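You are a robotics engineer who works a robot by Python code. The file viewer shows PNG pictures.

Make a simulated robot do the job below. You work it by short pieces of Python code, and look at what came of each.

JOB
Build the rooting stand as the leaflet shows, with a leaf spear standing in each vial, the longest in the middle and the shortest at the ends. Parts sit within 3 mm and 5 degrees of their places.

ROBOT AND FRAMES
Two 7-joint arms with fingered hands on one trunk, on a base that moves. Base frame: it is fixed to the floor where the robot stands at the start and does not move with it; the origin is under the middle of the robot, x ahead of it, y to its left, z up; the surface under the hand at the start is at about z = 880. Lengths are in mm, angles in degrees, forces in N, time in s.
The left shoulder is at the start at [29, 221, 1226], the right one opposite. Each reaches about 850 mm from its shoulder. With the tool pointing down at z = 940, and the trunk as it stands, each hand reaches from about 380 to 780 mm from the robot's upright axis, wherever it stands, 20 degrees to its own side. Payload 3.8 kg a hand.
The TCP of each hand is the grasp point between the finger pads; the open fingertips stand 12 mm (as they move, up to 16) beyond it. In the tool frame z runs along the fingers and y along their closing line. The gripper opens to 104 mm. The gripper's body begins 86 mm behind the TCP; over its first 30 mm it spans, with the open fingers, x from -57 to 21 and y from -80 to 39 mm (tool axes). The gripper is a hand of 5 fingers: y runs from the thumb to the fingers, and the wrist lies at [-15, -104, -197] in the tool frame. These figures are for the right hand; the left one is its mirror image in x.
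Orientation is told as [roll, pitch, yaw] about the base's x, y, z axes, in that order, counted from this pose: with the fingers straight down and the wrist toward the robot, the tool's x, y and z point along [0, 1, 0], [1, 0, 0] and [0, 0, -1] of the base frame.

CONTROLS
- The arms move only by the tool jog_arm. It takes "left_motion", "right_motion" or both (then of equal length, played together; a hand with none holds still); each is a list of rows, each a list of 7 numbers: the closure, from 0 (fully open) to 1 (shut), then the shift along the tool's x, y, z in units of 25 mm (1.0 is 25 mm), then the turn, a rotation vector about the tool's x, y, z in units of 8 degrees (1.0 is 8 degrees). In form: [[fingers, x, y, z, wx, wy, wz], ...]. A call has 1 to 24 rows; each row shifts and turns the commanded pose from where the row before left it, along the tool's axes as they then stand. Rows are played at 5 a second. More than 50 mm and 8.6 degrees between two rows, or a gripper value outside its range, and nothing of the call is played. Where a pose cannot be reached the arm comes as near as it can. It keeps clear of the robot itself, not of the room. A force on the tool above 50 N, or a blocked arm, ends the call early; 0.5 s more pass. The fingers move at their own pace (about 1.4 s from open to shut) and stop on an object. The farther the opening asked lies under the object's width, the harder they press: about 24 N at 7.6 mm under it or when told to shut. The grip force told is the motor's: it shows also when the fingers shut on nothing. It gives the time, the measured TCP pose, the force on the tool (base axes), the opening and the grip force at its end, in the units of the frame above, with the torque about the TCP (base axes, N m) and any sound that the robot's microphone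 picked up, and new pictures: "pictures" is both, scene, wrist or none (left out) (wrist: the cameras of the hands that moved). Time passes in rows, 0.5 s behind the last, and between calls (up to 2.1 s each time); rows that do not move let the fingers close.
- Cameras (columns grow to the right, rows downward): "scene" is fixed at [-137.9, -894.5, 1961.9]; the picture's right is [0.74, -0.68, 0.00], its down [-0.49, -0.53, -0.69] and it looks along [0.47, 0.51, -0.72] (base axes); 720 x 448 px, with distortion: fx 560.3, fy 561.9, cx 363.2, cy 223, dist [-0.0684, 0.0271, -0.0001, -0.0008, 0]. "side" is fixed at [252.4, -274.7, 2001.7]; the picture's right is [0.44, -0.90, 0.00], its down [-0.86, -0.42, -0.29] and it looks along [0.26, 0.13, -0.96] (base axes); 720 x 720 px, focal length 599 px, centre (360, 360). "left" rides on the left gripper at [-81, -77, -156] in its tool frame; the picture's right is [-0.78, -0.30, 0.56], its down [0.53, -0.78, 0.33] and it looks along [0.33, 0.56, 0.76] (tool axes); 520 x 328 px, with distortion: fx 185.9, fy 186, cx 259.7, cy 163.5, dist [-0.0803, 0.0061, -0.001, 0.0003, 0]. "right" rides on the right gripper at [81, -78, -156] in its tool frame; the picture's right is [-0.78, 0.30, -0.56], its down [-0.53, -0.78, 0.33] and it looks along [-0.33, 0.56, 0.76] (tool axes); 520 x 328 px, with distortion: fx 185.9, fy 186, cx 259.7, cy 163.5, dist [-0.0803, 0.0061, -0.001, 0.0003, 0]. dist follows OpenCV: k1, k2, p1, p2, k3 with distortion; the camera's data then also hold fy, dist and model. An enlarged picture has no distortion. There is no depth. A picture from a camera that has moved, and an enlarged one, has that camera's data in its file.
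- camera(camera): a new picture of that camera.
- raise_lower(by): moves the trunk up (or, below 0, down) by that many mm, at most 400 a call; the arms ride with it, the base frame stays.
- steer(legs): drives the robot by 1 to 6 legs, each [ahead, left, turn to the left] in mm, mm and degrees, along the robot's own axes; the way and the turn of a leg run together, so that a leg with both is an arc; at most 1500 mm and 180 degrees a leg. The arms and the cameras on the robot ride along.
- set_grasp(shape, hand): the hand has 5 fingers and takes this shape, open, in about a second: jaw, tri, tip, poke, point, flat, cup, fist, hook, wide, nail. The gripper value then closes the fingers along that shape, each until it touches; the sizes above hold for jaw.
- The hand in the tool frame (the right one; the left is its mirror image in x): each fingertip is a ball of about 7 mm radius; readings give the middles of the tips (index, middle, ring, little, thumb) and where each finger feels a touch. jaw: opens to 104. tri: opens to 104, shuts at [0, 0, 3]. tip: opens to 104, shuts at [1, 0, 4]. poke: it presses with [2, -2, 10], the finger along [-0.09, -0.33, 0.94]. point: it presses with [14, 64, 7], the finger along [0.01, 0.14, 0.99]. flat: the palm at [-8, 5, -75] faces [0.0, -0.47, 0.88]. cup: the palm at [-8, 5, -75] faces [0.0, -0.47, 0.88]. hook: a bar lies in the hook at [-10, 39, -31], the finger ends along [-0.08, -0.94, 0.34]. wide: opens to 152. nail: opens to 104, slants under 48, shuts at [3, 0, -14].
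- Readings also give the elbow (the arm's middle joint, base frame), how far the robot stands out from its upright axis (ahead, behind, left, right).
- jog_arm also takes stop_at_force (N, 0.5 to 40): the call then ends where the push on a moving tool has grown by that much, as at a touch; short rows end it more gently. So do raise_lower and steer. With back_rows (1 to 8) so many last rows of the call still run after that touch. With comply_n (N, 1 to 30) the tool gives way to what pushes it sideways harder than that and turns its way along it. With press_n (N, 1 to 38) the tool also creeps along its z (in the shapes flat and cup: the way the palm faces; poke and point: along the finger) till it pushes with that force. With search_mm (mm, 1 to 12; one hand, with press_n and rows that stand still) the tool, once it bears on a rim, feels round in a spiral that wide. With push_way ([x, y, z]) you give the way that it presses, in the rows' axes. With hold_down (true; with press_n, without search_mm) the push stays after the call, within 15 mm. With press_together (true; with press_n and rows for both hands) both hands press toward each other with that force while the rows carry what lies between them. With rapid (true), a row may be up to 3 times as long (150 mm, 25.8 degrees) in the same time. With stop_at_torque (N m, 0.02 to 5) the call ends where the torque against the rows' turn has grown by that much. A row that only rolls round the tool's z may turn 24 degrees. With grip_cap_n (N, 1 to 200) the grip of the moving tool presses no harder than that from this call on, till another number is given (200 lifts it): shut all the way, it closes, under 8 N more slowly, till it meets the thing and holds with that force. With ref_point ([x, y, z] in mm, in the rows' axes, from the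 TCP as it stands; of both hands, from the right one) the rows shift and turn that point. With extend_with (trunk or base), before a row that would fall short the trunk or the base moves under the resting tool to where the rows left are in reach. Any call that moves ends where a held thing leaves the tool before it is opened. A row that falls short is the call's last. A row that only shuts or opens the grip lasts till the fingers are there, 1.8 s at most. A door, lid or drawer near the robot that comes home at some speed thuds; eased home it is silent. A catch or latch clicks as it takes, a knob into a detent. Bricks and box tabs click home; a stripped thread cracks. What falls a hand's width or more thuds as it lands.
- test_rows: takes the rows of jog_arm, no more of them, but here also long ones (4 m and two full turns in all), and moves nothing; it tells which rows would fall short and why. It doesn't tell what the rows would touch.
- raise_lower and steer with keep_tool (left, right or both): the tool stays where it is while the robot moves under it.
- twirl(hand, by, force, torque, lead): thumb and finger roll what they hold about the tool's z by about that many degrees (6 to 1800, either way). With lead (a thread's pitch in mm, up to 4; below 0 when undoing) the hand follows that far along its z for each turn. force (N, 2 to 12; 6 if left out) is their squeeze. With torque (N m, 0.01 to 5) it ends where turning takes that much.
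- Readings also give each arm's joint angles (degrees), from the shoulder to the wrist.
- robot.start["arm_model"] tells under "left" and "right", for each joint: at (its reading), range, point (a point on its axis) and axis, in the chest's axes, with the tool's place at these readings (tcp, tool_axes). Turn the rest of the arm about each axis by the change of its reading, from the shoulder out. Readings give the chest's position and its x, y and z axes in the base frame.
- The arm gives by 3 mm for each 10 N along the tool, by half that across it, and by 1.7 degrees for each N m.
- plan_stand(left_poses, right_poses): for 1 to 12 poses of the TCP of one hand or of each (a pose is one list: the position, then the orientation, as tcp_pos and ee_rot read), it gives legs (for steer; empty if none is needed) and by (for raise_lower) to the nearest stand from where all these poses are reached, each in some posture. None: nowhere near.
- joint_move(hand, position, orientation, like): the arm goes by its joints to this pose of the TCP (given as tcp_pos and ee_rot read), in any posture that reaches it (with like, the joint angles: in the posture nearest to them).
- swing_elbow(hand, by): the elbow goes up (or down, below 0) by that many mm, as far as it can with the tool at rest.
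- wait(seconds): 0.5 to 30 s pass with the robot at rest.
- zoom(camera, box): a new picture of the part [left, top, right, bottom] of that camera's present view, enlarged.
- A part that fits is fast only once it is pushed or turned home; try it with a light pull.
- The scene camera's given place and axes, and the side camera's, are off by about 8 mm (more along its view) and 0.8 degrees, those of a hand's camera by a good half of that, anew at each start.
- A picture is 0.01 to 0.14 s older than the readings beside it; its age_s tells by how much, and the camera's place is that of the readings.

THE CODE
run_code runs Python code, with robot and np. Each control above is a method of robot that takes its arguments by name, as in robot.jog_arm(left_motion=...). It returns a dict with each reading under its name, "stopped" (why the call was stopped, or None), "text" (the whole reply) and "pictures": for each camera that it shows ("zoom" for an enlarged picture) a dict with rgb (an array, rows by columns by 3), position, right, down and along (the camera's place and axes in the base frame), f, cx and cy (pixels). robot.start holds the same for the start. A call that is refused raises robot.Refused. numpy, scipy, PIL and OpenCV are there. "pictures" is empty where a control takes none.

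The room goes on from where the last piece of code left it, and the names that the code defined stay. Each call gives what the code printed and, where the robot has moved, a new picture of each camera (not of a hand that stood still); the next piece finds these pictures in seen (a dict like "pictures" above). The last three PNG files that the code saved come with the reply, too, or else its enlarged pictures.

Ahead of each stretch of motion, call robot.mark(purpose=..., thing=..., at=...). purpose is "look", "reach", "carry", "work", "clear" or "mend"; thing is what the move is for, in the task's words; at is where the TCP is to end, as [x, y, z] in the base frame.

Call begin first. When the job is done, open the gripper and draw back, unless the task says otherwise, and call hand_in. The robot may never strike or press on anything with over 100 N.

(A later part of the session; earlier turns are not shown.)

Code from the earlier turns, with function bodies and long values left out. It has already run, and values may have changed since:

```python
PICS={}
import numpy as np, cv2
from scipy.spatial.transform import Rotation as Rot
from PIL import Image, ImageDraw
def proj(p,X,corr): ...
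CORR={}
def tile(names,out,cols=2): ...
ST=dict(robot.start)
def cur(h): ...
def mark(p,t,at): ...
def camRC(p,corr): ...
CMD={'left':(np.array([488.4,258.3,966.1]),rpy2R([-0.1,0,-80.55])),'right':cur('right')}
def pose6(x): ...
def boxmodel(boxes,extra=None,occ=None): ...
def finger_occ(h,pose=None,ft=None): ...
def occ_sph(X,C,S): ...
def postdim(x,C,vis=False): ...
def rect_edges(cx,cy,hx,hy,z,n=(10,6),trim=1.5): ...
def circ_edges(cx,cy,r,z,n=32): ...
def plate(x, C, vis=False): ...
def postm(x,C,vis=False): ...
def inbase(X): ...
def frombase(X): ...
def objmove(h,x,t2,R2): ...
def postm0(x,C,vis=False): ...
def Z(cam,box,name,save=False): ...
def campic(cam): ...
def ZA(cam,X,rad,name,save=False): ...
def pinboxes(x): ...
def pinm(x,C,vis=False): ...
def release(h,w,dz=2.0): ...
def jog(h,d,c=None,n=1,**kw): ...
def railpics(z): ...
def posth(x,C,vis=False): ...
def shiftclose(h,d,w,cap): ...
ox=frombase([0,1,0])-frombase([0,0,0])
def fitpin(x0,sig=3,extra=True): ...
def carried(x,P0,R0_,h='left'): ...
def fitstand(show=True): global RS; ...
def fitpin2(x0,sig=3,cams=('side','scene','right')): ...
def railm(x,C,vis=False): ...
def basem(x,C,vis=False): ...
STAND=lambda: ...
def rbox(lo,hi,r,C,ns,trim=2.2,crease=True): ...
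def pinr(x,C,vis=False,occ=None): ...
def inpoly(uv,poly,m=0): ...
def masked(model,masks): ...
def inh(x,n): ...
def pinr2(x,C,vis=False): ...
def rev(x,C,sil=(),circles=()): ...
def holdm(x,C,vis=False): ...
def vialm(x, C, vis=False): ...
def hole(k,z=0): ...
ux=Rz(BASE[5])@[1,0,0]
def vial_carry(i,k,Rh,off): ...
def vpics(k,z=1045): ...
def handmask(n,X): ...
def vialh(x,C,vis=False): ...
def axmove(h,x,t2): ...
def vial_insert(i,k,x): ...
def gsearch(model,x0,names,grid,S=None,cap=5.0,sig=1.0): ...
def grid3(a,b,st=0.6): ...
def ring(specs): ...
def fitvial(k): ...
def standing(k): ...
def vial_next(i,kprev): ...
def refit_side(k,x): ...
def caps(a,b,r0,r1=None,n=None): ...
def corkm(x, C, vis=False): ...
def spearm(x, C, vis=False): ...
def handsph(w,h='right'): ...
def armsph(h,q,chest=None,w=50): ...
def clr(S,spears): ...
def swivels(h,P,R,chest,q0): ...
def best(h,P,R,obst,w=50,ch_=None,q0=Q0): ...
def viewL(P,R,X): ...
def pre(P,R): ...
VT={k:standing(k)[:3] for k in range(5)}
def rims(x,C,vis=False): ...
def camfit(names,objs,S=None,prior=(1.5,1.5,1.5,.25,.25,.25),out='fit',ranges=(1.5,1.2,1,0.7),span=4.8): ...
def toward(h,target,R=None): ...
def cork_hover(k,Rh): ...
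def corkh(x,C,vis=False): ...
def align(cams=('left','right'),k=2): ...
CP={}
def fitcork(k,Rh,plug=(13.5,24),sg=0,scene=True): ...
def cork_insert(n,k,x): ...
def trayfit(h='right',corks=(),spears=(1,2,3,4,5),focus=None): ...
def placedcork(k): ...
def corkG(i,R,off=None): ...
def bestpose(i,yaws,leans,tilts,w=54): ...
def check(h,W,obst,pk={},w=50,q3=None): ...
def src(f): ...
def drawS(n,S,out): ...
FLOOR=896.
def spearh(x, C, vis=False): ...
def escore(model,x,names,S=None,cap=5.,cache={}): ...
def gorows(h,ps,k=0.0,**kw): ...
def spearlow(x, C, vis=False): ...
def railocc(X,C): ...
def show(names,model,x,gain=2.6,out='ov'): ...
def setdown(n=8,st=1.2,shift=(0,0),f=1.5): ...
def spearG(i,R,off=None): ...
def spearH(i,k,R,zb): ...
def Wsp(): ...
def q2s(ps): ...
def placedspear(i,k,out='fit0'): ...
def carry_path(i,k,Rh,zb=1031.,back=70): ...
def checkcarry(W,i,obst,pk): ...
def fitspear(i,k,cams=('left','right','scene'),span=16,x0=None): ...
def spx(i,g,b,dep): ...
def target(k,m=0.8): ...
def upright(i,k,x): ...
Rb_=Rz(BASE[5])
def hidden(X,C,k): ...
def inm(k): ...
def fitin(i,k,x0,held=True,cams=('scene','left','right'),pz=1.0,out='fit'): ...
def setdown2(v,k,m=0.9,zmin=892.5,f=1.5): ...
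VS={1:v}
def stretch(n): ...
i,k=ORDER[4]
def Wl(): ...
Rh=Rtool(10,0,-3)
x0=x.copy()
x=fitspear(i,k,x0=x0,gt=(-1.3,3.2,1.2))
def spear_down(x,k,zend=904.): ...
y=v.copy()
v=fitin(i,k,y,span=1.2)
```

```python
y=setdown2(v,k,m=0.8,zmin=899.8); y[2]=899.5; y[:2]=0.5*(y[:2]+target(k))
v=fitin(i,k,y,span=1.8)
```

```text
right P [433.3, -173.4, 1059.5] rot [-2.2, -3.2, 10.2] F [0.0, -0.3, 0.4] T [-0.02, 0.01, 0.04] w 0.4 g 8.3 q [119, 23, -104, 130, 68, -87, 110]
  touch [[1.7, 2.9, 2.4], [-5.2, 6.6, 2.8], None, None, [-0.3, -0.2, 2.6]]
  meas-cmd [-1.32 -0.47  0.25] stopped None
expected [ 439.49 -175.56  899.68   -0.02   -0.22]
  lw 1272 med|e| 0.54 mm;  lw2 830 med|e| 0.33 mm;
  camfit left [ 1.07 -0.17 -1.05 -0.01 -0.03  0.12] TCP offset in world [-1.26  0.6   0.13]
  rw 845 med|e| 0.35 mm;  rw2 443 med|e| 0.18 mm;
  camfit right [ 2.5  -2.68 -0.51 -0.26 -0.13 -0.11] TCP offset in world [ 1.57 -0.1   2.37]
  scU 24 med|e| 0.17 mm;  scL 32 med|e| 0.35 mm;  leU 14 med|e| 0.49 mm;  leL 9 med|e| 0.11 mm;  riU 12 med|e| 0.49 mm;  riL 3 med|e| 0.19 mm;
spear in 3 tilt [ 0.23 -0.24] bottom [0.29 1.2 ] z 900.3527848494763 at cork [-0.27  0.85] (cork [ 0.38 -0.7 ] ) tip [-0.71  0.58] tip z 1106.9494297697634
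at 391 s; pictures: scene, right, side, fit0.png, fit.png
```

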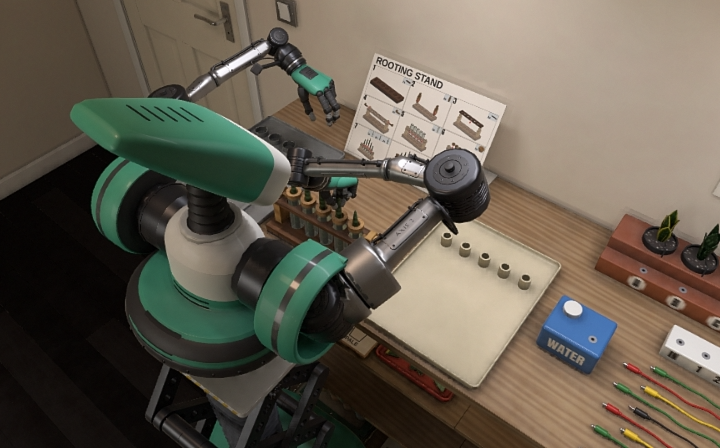

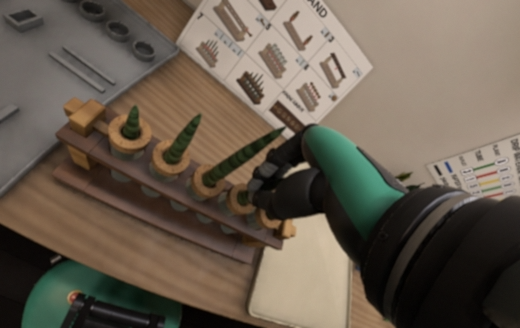

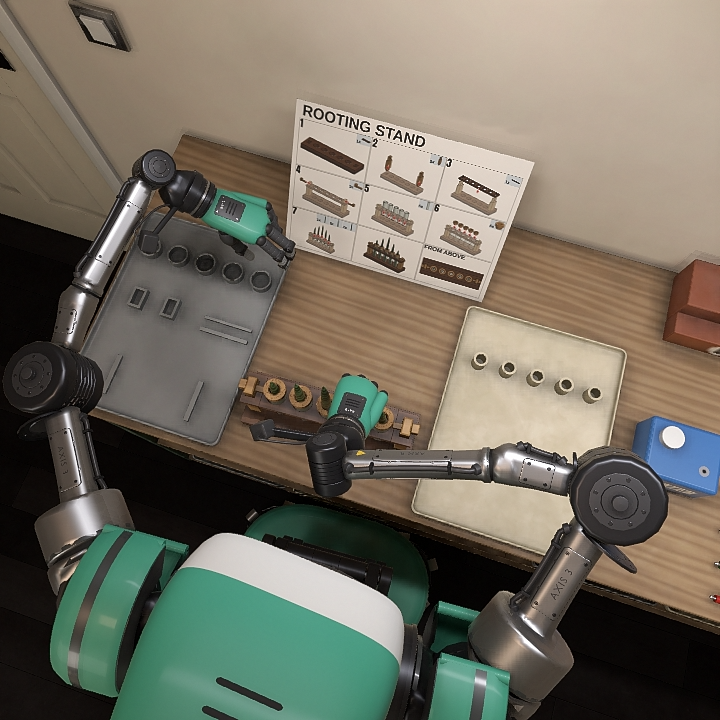

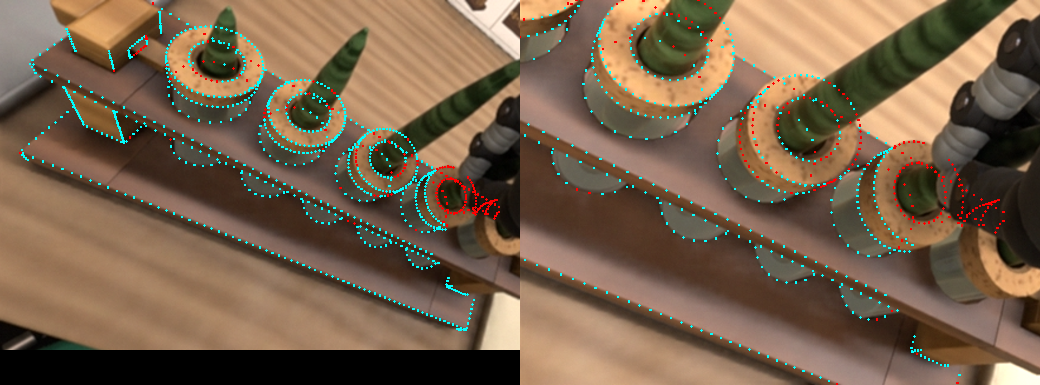

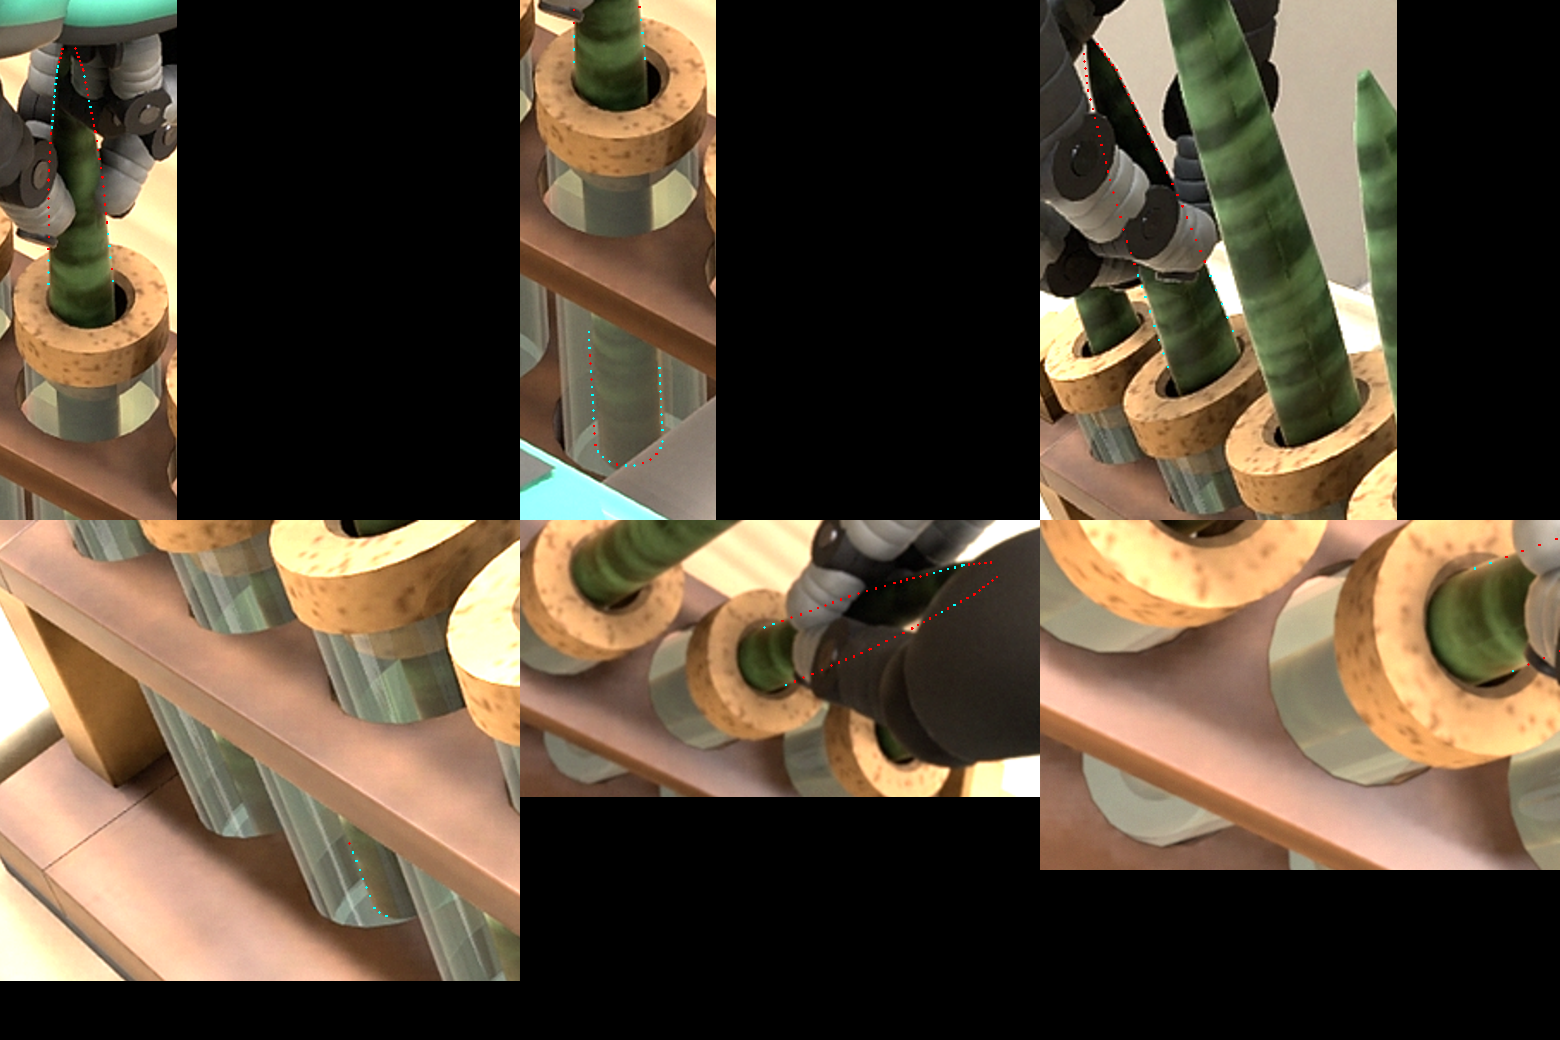

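```python
P,R=CMD['right']; mark('carry','medium spear',P-[0,0,2.5]); sh=ux*0.3-ox*1.2
r=gorows('right',[(P+sh*0.6-[0,0,0.5],R,1.0)]+[(P+sh-[0,0,z_],R,1.0) for z_ in(1.1,1.8,2.5,3.0)],stop_at_force=1.3)
y=v.copy(); y[:2]+=sh[:2]; y[2]=897.6
VS[3]=fitin(i,k,y,span=1.2,pz=0.5)
v2=fitin(2,2,VS[2],span=1.2,pz=0.5,out='fit2')
```

```text
STOPPED: stopped in row 5 (right hand): the force on the tool changed by as much as was asked; the commanded pose now lies on the row's line, as far along as the tool got
right P [434.2, -175.2, 1058.2] rot [-2.0, -3.3, 10.1] F [0.1, -0.3, 0.6] T [0.04, 0.01, -0.03] w 0.4 g 8.8 q [119, 23, -104, 130, 67, -87, 110]
  touch [[1.0, 1.6, 1.0], [-5.6, 5.8, 2.6], None, None, [-1.2, 0.5, 3.2]]
  extra {'stopped in row 5 (right hand)': "the force on the tool changed by as much as was asked; the commanded pose now lies on the row's line, as far along as the tool got"}
  meas-cmd [-0.96 -1.16  1.95] stopped stopped in row 5 (right hand): the force on the tool changed by as much as was asked; the commanded pose now lies on the row's line, as far along as the tool got
  lw 1269 med|e| 0.55 mm;  lw2 813 med|e| 0.28 mm;
  camfit left [ 1.06 -0.23 -0.98 -0.   -0.04  0.12] TCP offset in world [-1.22  0.5   0.15]
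  rw 844 med|e| 0.35 mm;  rw2 445 med|e| 0.19 mm;
  camfit right [ 2.53 -3.17 -0.09 -0.22 -0.2  -0.07] TCP offset in world [2.16 0.37 2.14]
  scU 25 med|e| 0.22 mm;  scL 36 med|e| 0.14 mm;  leU 16 med|e| 0.38 mm;  leL 8 med|e| 0.04 mm;  riU 7 med|e| 0.32 mm;  riL 4 med|e| 0.09 mm;
spear in 3 tilt [ 0.58 -0.46] bottom [2.15 0.76] z 897.438915254414 at cork [ 0.97 -0.23] (cork [ 0.38 -0.7 ] ) tip [ 0.1  -0.96] tip z 1104.0215371972524
  lw 1270 med|e| 0.56 mm;  lw2 805 med|e| 0.31 mm;
  camfit left [ 1.05 -0.23 -1.01 -0.01 -0.03  0.09] TCP offset in world [-1.26  0.55  0.13]
  rw 853 med|e| 0.36 mm;  rw2 564 med|e| 0.20 mm;
  camfit right [ 2.03 -3.18 -0.63 -0.21 -0.06 -0.11] TCP offset in world [1.86 0.54 2.55]
  scU 9 med|e| 0.45 mm;  scL 42 med|e| 0.23 mm;  leU 96 med|e| 0.17 mm;  leL 9 med|e| 0.06 mm;  riU 95 med|e| 0.33 mm;  riL 9 med|e| 0.08 mm;
spear in 2 tilt [ 0.73 -0.46] bottom [1.14 3.17] z 897.4202855308846 at cork [-0.09  1.88] (cork [ 0.53 -1.17] ) tip [-1.43  0.48] tip z 1144.6922614495484
at 393 s; pictures: scene, side, fit.png, fit0.png, fit2.png
```

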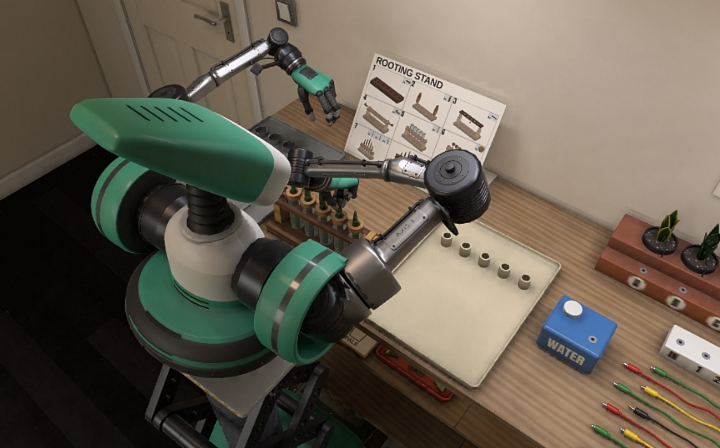

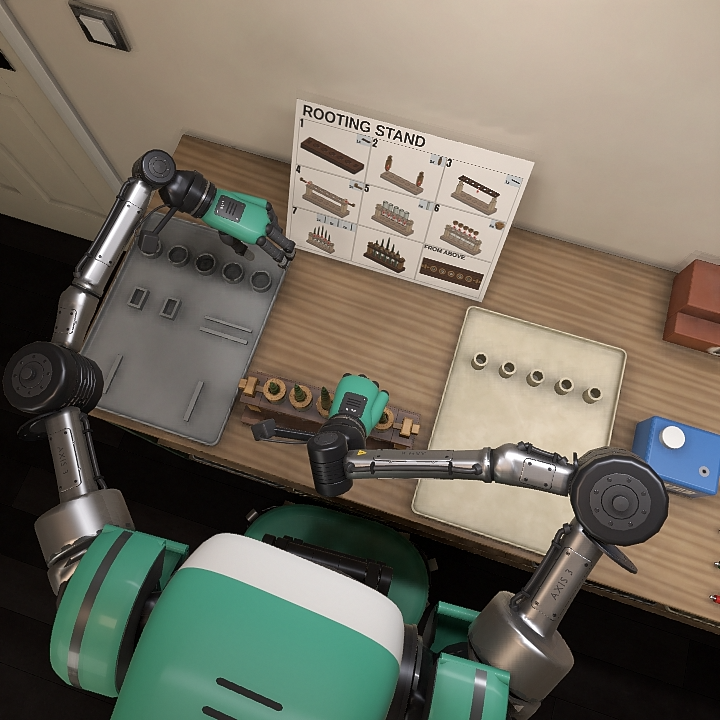

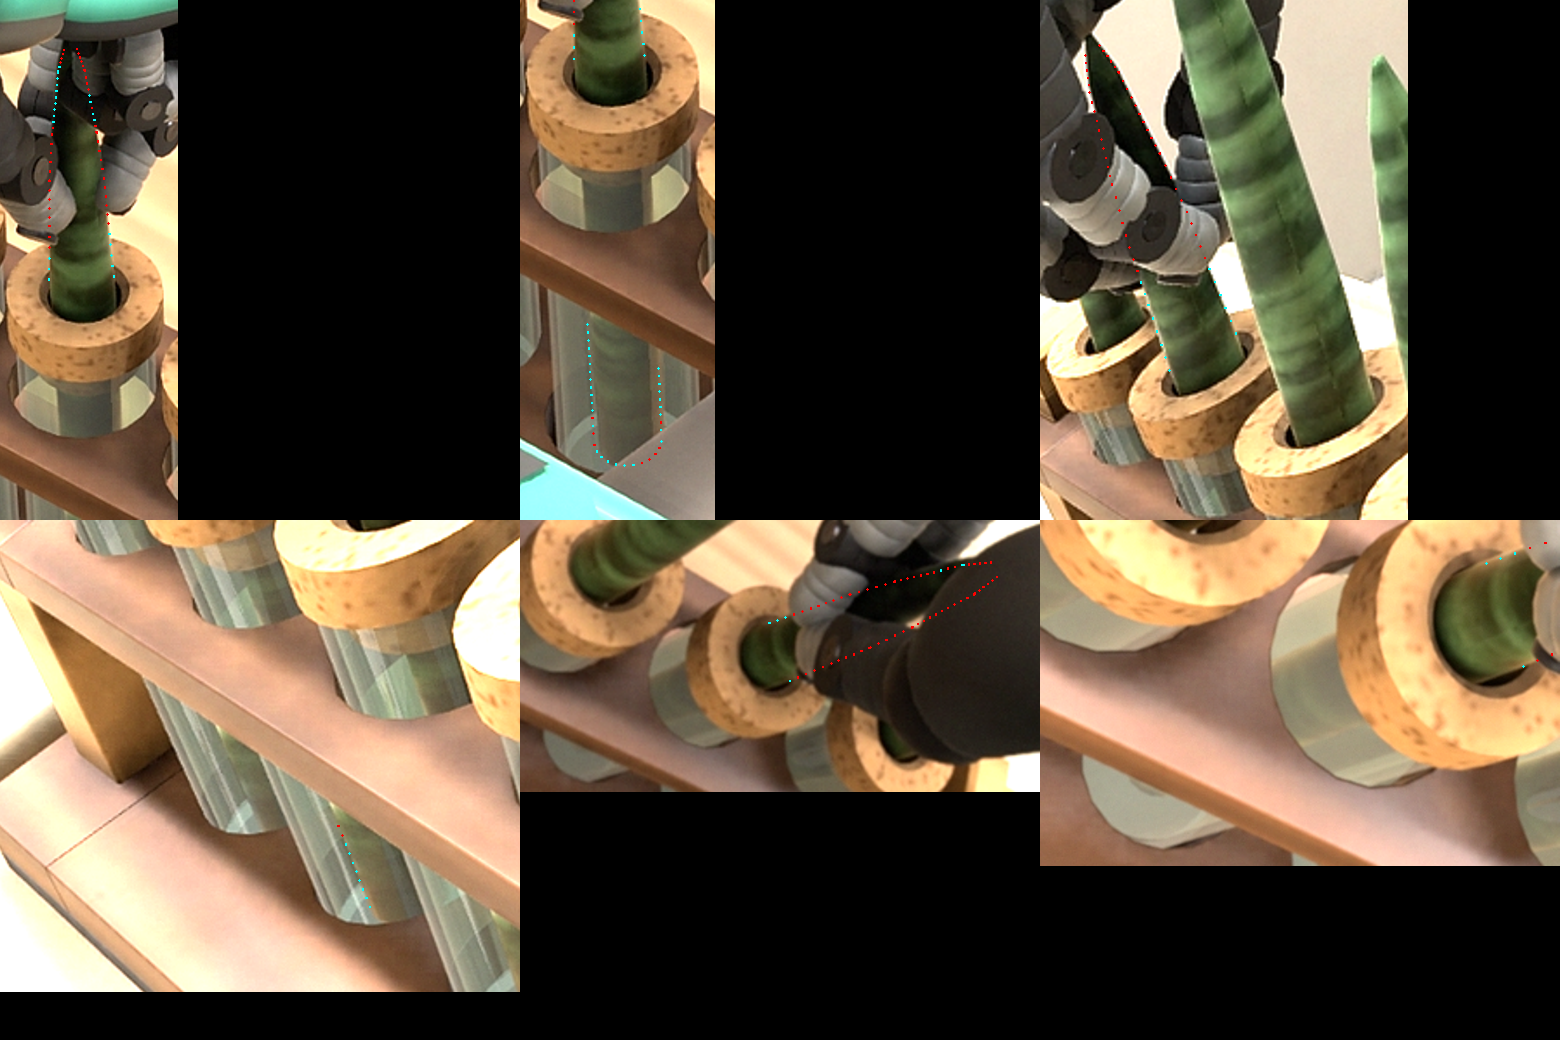

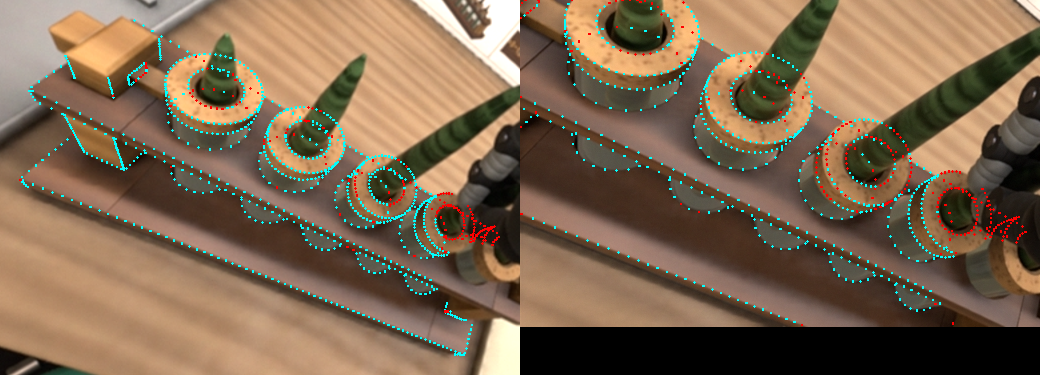

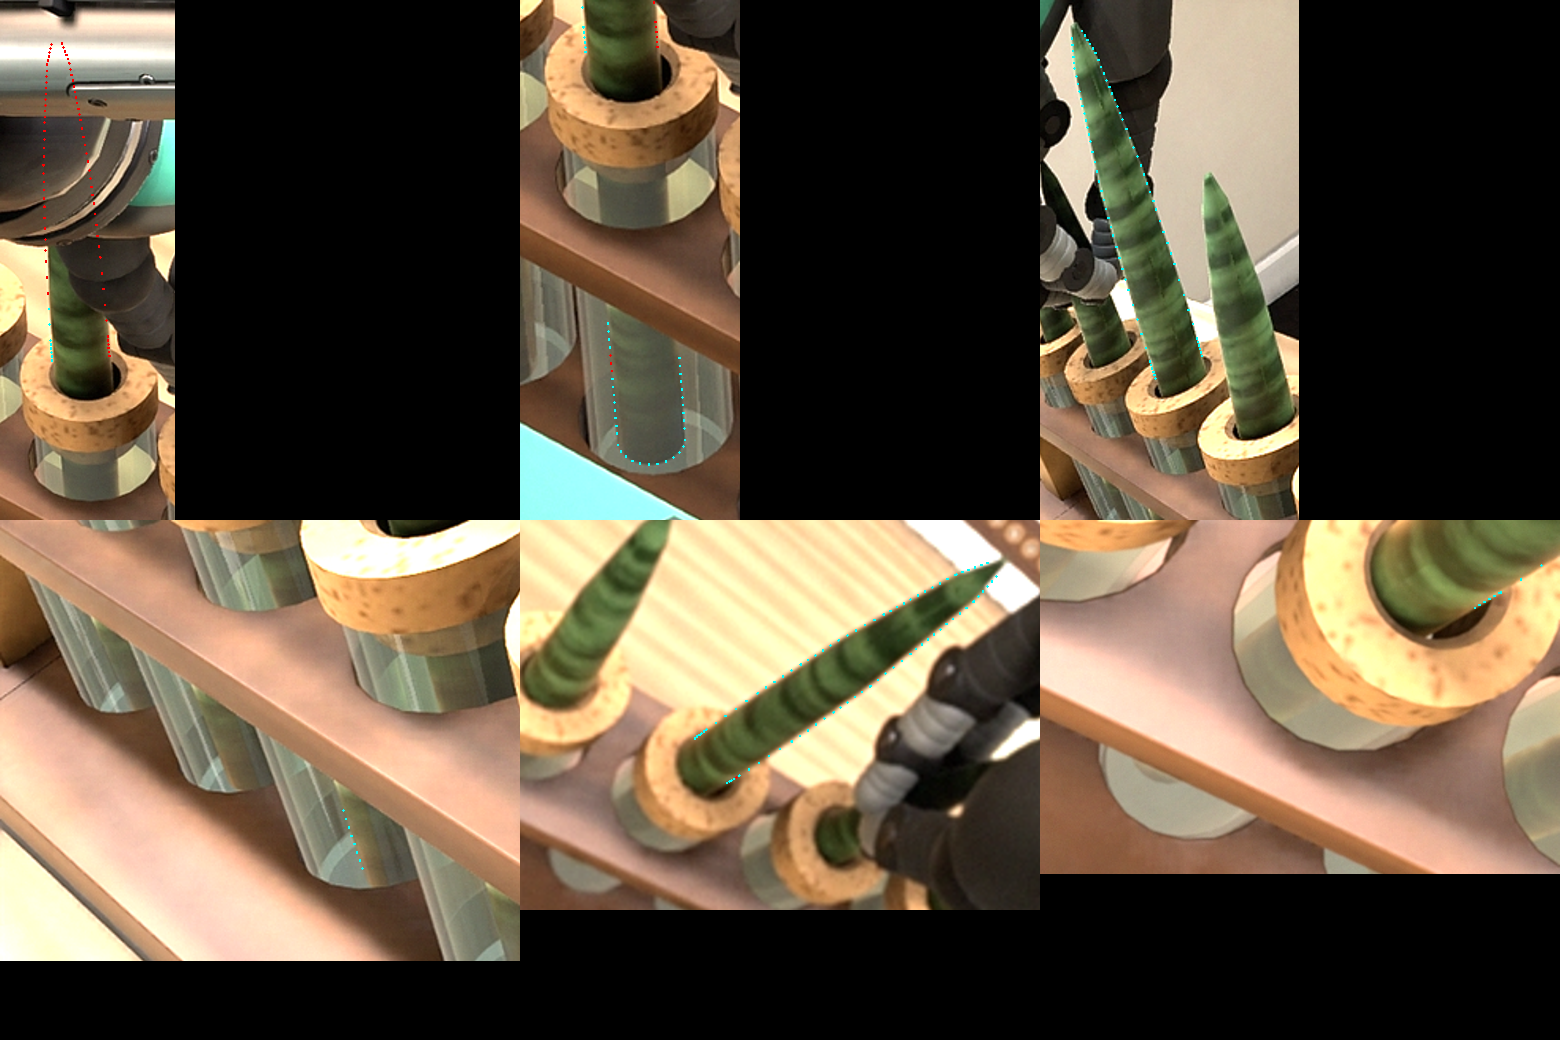

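```python
print({j:(inbase(np.r_[VT[j][:2],1010])-inbase(hole(j)))[:2] for j in range(5)})
def footm(x,C,vis=False):
    P,T,V=rev(x,C,[(7.9,3,7.9,50,10)],[(7.9,0,20,'near')]); return V if vis else (P,T)
def feet(k,v,out,cams=('left','right','scene')):
    X=np.r_[hole(k)[:2],903]; ims=[]
    for cam in cams:
        ZA(cam,X,24,'fb'); p=PICS['fb']; R_,C=camRC(p,CORR); u0=proj(p,X[None],CORR)[0]; s=p['f']/((X-C)@R_[:,2]); h_=24*s
        im=Image.fromarray(p['rgb'].astype(np.uint8)).resize((520,520),Image.BICUBIC,box=tuple(np.clip([u0[0]-h_,u0[1]-h_,u0[0]+h_,u0[1]+h_],0,[p['rgb'].shape[1],p['rgb'].shape[0]]*2)))
        bx=np.clip([u0[0]-h_,u0[1]-h_,u0[0]+h_,u0[1]+h_],0,[p['rgb'].shape[1],p['rgb'].shape[0]]*2)
        a=np.array(im).astype(float); c_=a[200:380,160:360]; lo,hi=np.percentile(c_,2),np.percentile(c_,98); im=Image.fromarray(np.clip((a-lo)/(hi-lo)*200+25,0,255).astype(np.uint8)); D=ImageDraw.Draw(im)
        Xm,_=footm(v,C); Xm=Xm[footm(v,C,True)]
        for a_,b_ in (proj(p,Xm,CORR)-bx[:2])/(bx[2:]-bx[:2])*520: D.ellipse([a_-1.5,b_-1.5,a_+1.5,b_+1.5],fill=(255,0,0))
        ims.append(im)
    tile(ims,out,3)
align(k=3); feet(3,VS[3],'ft3'); feet(2,v2,'ft2')
```

```text
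{0: array([ 0.71, -0.13]), 1: array([1.25, 0.01]), 2: array([ 0.35, -0.91]), 3: array([ 0.86, -0.91]), 4: array([ 1.08, -0.87])}
  lw 1262 med|e| 0.55 mm;  lw2 802 med|e| 0.31 mm;
  camfit left [ 1.03 -0.21 -1.   -0.02 -0.02  0.09] TCP offset in world [-1.24  0.56  0.12]
  rw 853 med|e| 0.36 mm;  rw2 442 med|e| 0.18 mm;
  camfit right [ 2.63 -3.15  0.01 -0.21 -0.24 -0.08] TCP offset in world [2.24 0.37 2.06]
at 393 s; pictures: fit0.png, ft3.png, ft2.png
```

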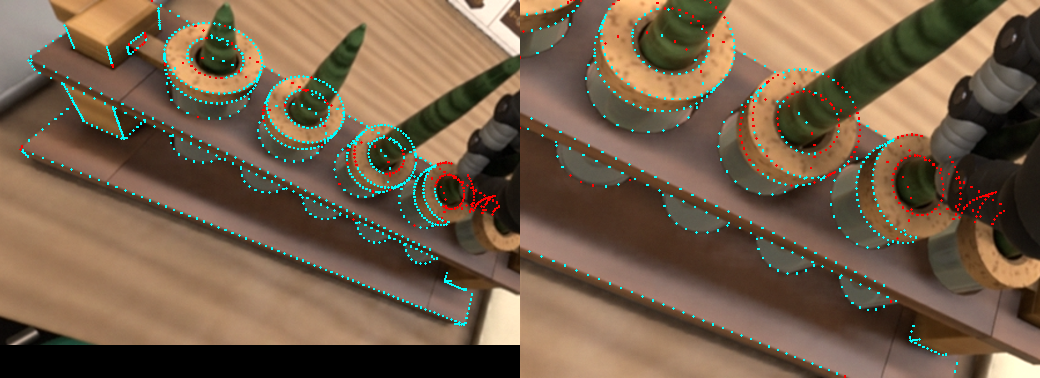

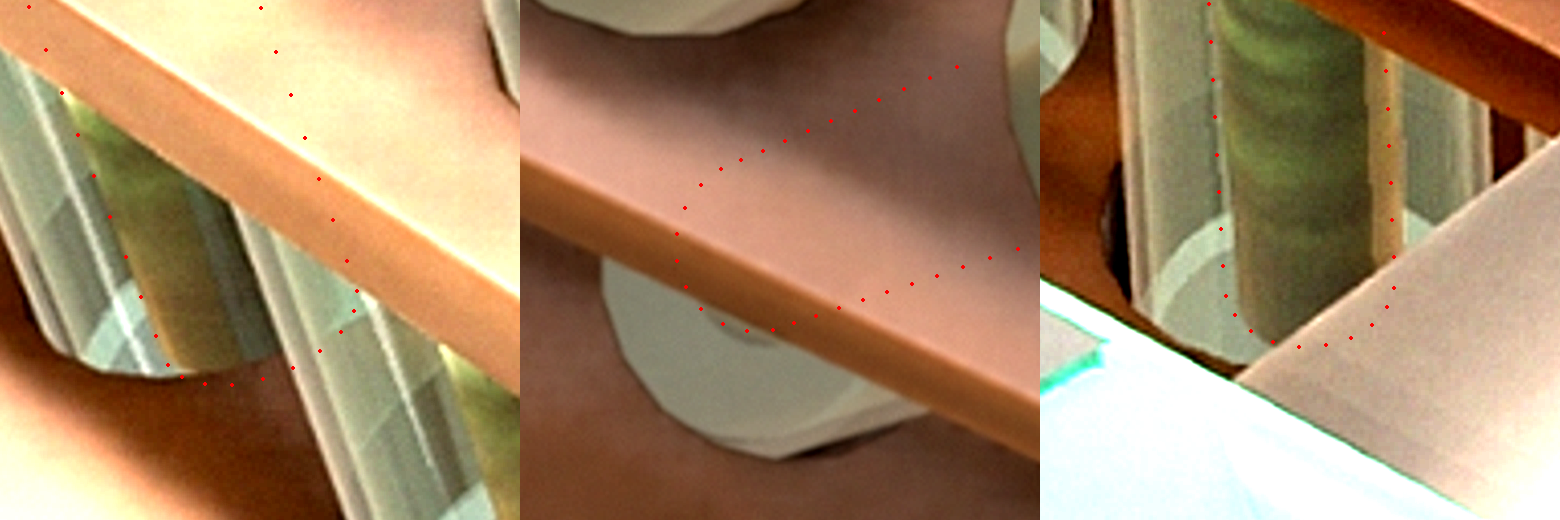

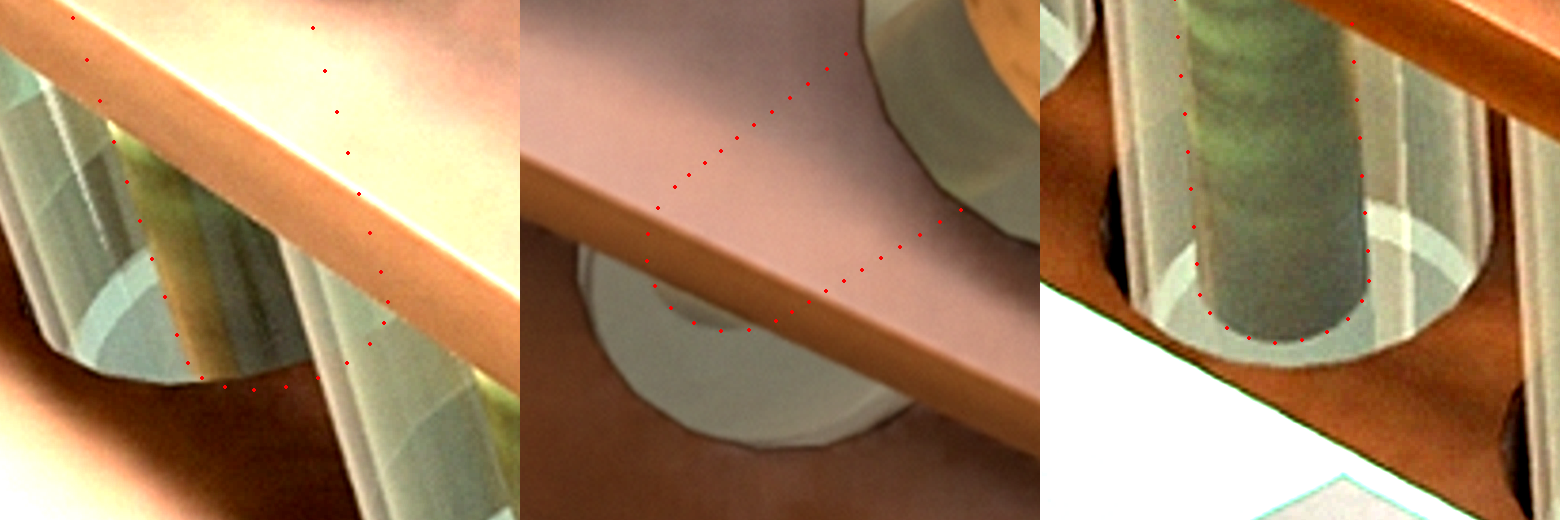

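```python
def xfrom(k,foot,atcork,x):
    y=x.copy(); f=hole(k)[:2]+Rb_[:2,:2]@np.array(foot); c_=hole(k)[:2]+Rb_[:2,:2]@np.array(atcork); a=np.r_[c_-f,1016-897.4]; a/=np.linalg.norm(a)
    y[:5]=[*f,897.4,np.degrees(-np.arcsin(a[1])),np.degrees(np.arctan2(a[0],a[2]))]; return y
def recentre(k,y,tgt,up=2.2,down=-0.6,f=1.5):
    P,R=CMD['right']; t=hole(k)[:2]+Rb_[:2,:2]@np.array(tgt)
    Pe,Re=axmove('right',y,[*t,y[2]]); rv=Rot.from_matrix(Re@R.T).as_rotvec(); print('shift',Pe-P,'turn',np.degrees(rv))
    def at(s,z): return (P+(Pe-P)*s+[0,0,z],Rot.from_rotvec(rv*s).as_matrix()@R,1.0)
    ps=[at(0,up*0.6),at(0.3,up),at(0.8,up),at(1,up)]; z=up
    while z>down+0.01: z=max(down,z-0.9); ps.append(at(1,z))
    return gorows('right',ps,stop_at_force=f)
y=xfrom(3,(2.3,-0.4),(1.0,-0.5),VS[3]); print(y[:5])
mark('mend','medium spear',CMD['right'][0])
r=recentre(3,y,(0.5,-0.4),up=1.6,down=-1.4)
y=xfrom(3,(0.6,-0.4),(0.5,-0.4),VS[3])
VS[3]=fitin(1,3,y,span=1.2,pz=0.3); feet(3,VS[3],'ft3b')
```

```text
[ 442.98 -175.34  897.4     0.18   -0.6 ]
shift [-0.06  0.13  0.08] turn [-0.18  0.6   0.  ]
STOPPED: stopped in row 8 (right hand): the force on the tool changed by as much as was asked; the commanded pose now lies on the row's line, as far along as the tool got
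right P [434.6, -175.4, 1058.2] rot [-2.5, -2.7, 10.2] F [0.8, 0.5, 1.1] T [0.04, -0.04, -0.03] w 0.4 g 8.0 q [118, 23, -104, 130, 68, -87, 109]
  touch [[2.3, 1.5, 1.9], [-5.7, 5.2, 2.8], None, None, [-0.8, 0.4, 3.1]]
  extra {'stopped in row 8 (right hand)': "the force on the tool changed by as much as was asked; the commanded pose now lies on the row's line, as far along as the tool got"}
  meas-cmd [ 0.46 -0.33  1.32] stopped stopped in row 8 (right hand): the force on the tool changed by as much as was asked; the commanded pose now lies on the row's line, as far along as the tool got
  lw 1260 med|e| 0.55 mm;  lw2 810 med|e| 0.31 mm;
  camfit left [ 1.07 -0.28 -1.04 -0.01 -0.04  0.13] TCP offset in world [-1.25  0.52  0.21]
  rw 849 med|e| 0.36 mm;  rw2 443 med|e| 0.19 mm;
  camfit right [ 2.29 -2.83 -0.2  -0.14 -0.13 -0.1 ] TCP offset in world [2.12 0.34 2.17]
  scU 26 med|e| 0.24 mm;  scL 29 med|e| 0.20 mm;  leU 16 med|e| 0.43 mm;  leL 9 med|e| 0.08 mm;  riU 13 med|e| 0.22 mm;  riL 4 med|e| 0.22 mm;
spear in 3 tilt [0.05 0.01] bottom [1.75 0.5 ] z 897.4044313388611 at cork [1.75 0.39] (cork [ 0.38 -0.7 ] ) tip [1.75 0.32] tip z 1104.0043472888965
at 395 s; pictures: scene, side, fit0.png, fit.png, ft3b.png
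```

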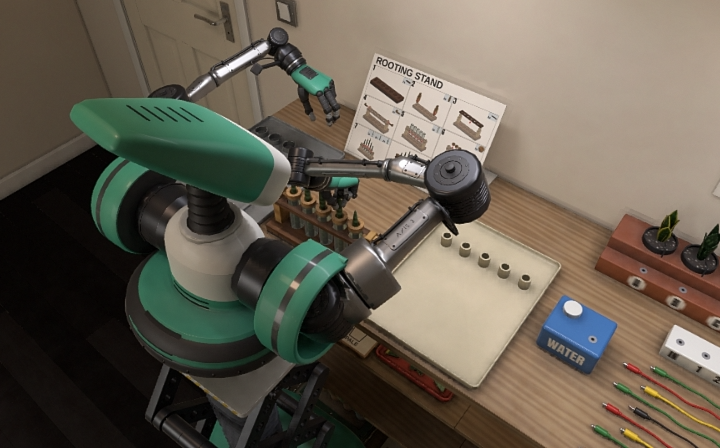

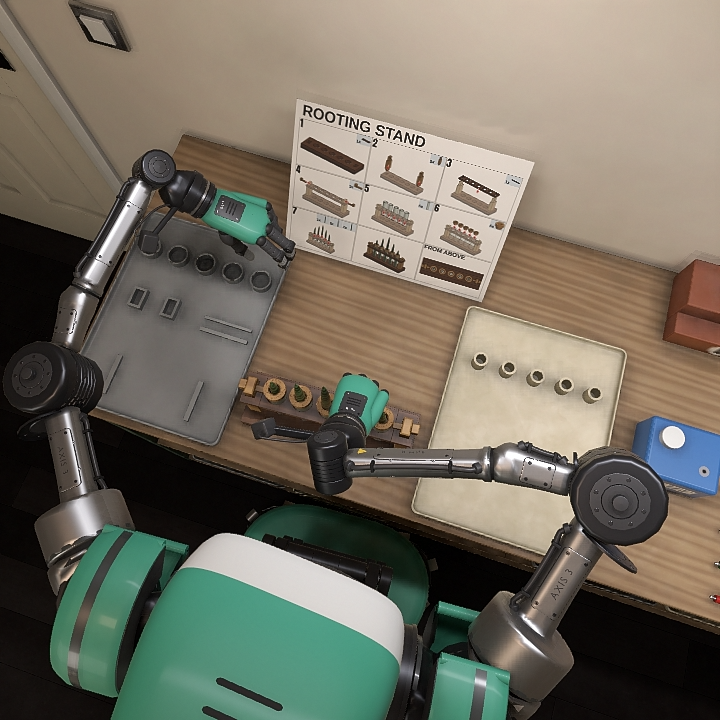

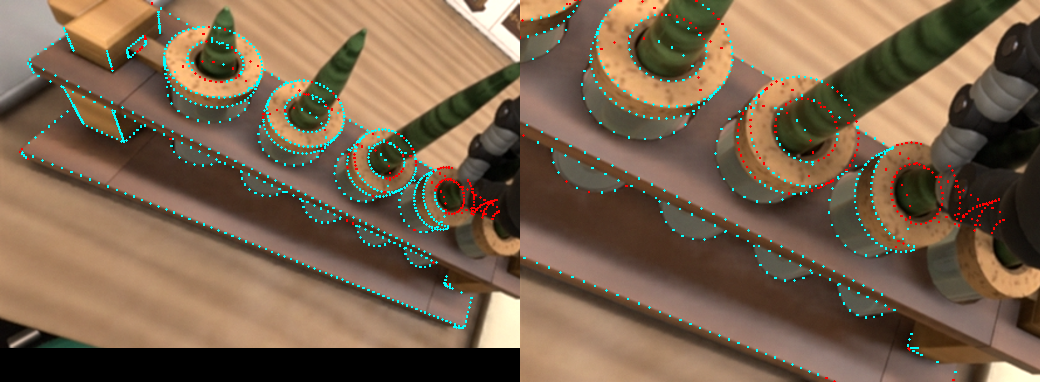

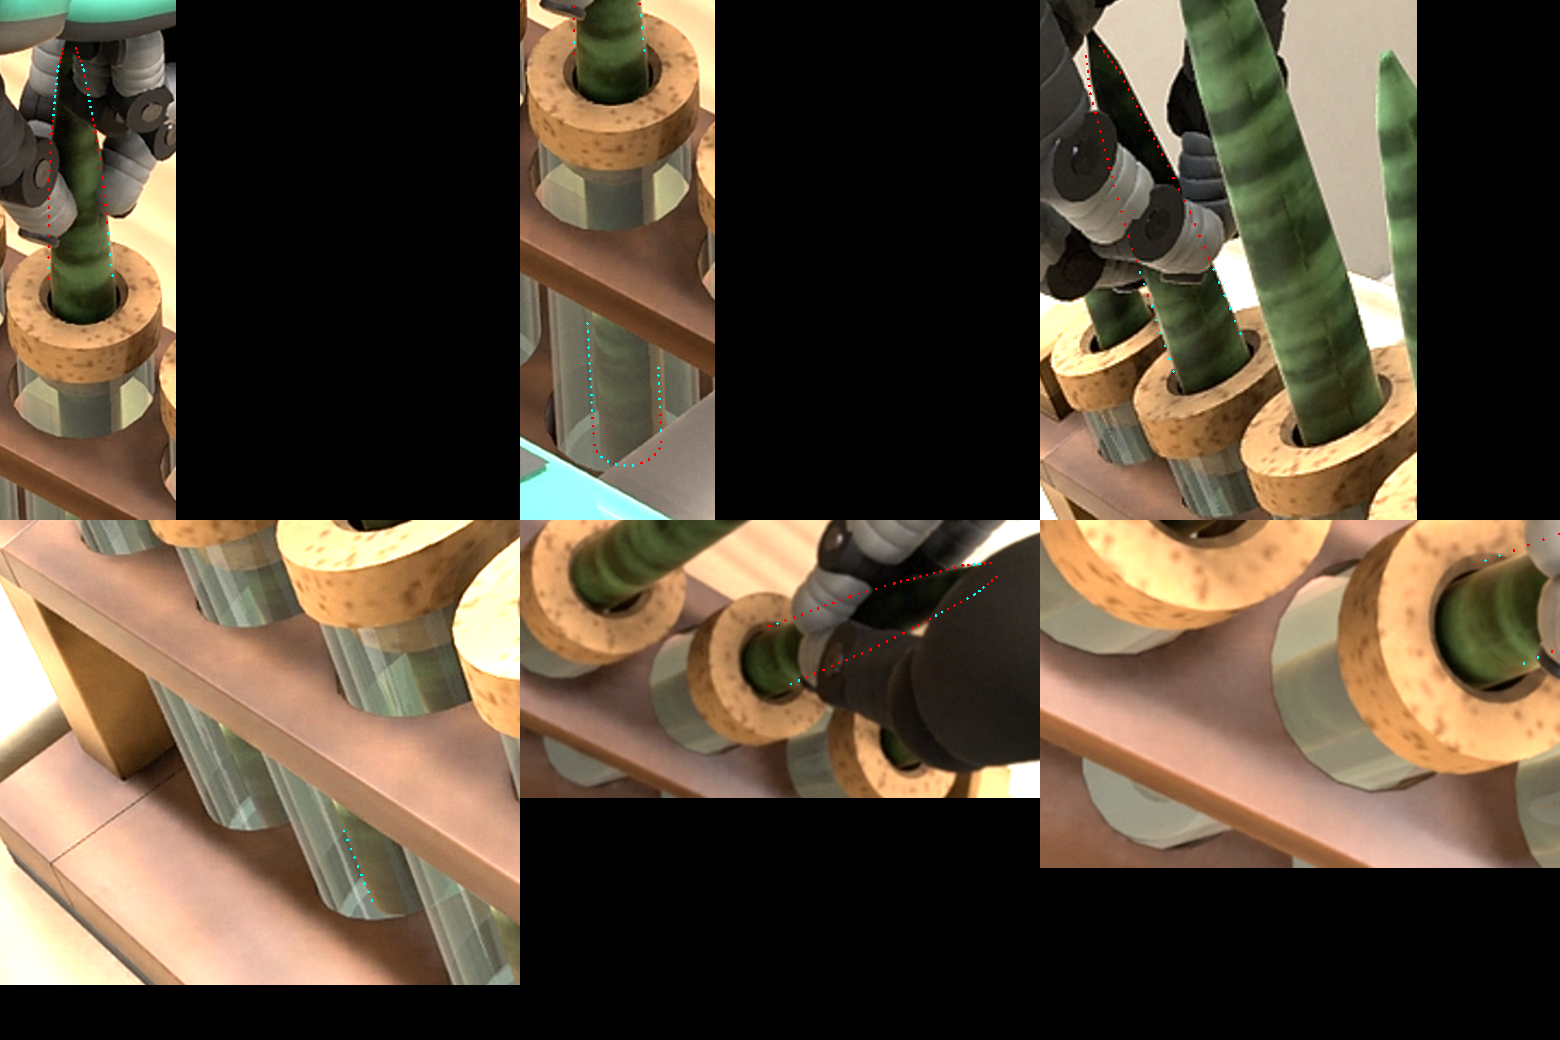

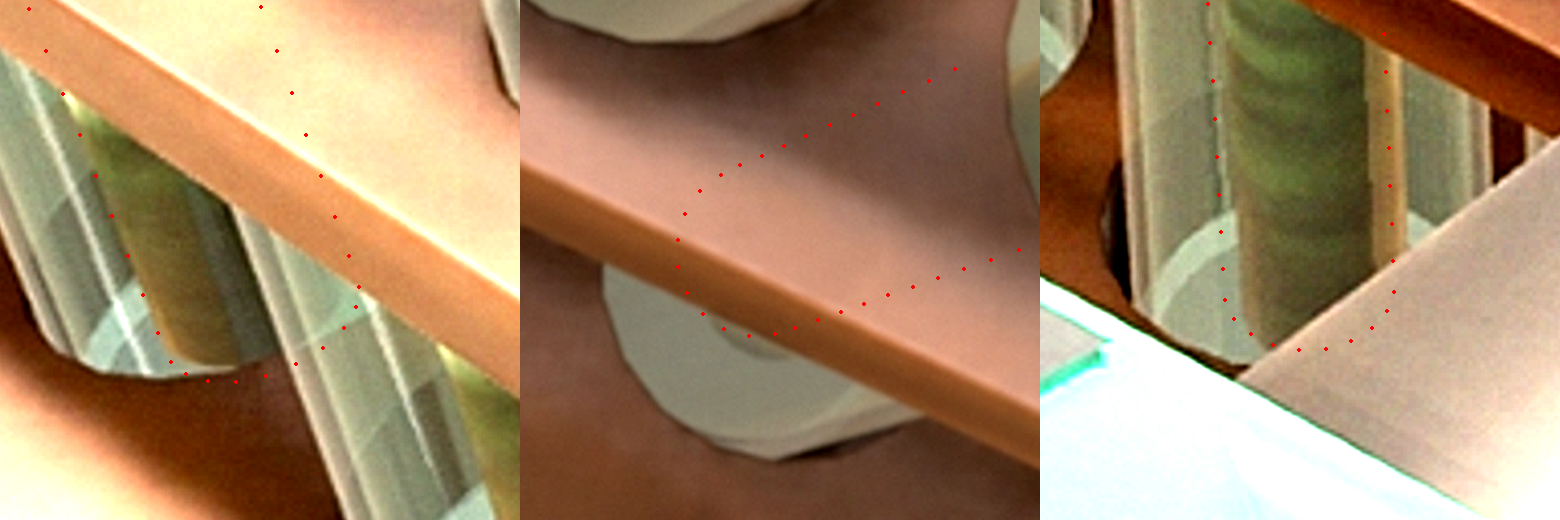

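```python
y=xfrom(3,(1.65,-1.4),(1.0,-1.0),VS[3])
VS[3]=fitin(1,3,y,span=0.01,pz=0.3); feet(3,VS[3],'ft3c')
```

```text
lw 1271 med|e| 0.55 mm;  lw2 808 med|e| 0.30 mm;
  camfit left [ 1.13 -0.25 -1.15 -0.01 -0.05  0.13] TCP offset in world [-1.32  0.6   0.25]
  rw 854 med|e| 0.35 mm;  rw2 443 med|e| 0.19 mm;
  camfit right [ 2.34 -2.75 -0.16 -0.12 -0.14 -0.09] TCP offset in world [2.13 0.3  2.13]
  scU 34 med|e| 0.27 mm;  scL 32 med|e| 0.18 mm;  leU 19 med|e| 0.25 mm;  leL 8 med|e| 0.04 mm;  riU 13 med|e| 0.30 mm;  riL 5 med|e| 0.05 mm;
spear in 3 tilt [-0.69  0.03] bottom [ 0.61 -2.42] z 896.1759987321842 at cork [ 0.96 -1.02] (cork [ 0.38 -0.7 ] ) tip [ 1.22 -0.01] tip z 1102.7609882934062
at 395 s; pictures: fit0.png, fit.png, ft3c.png
```

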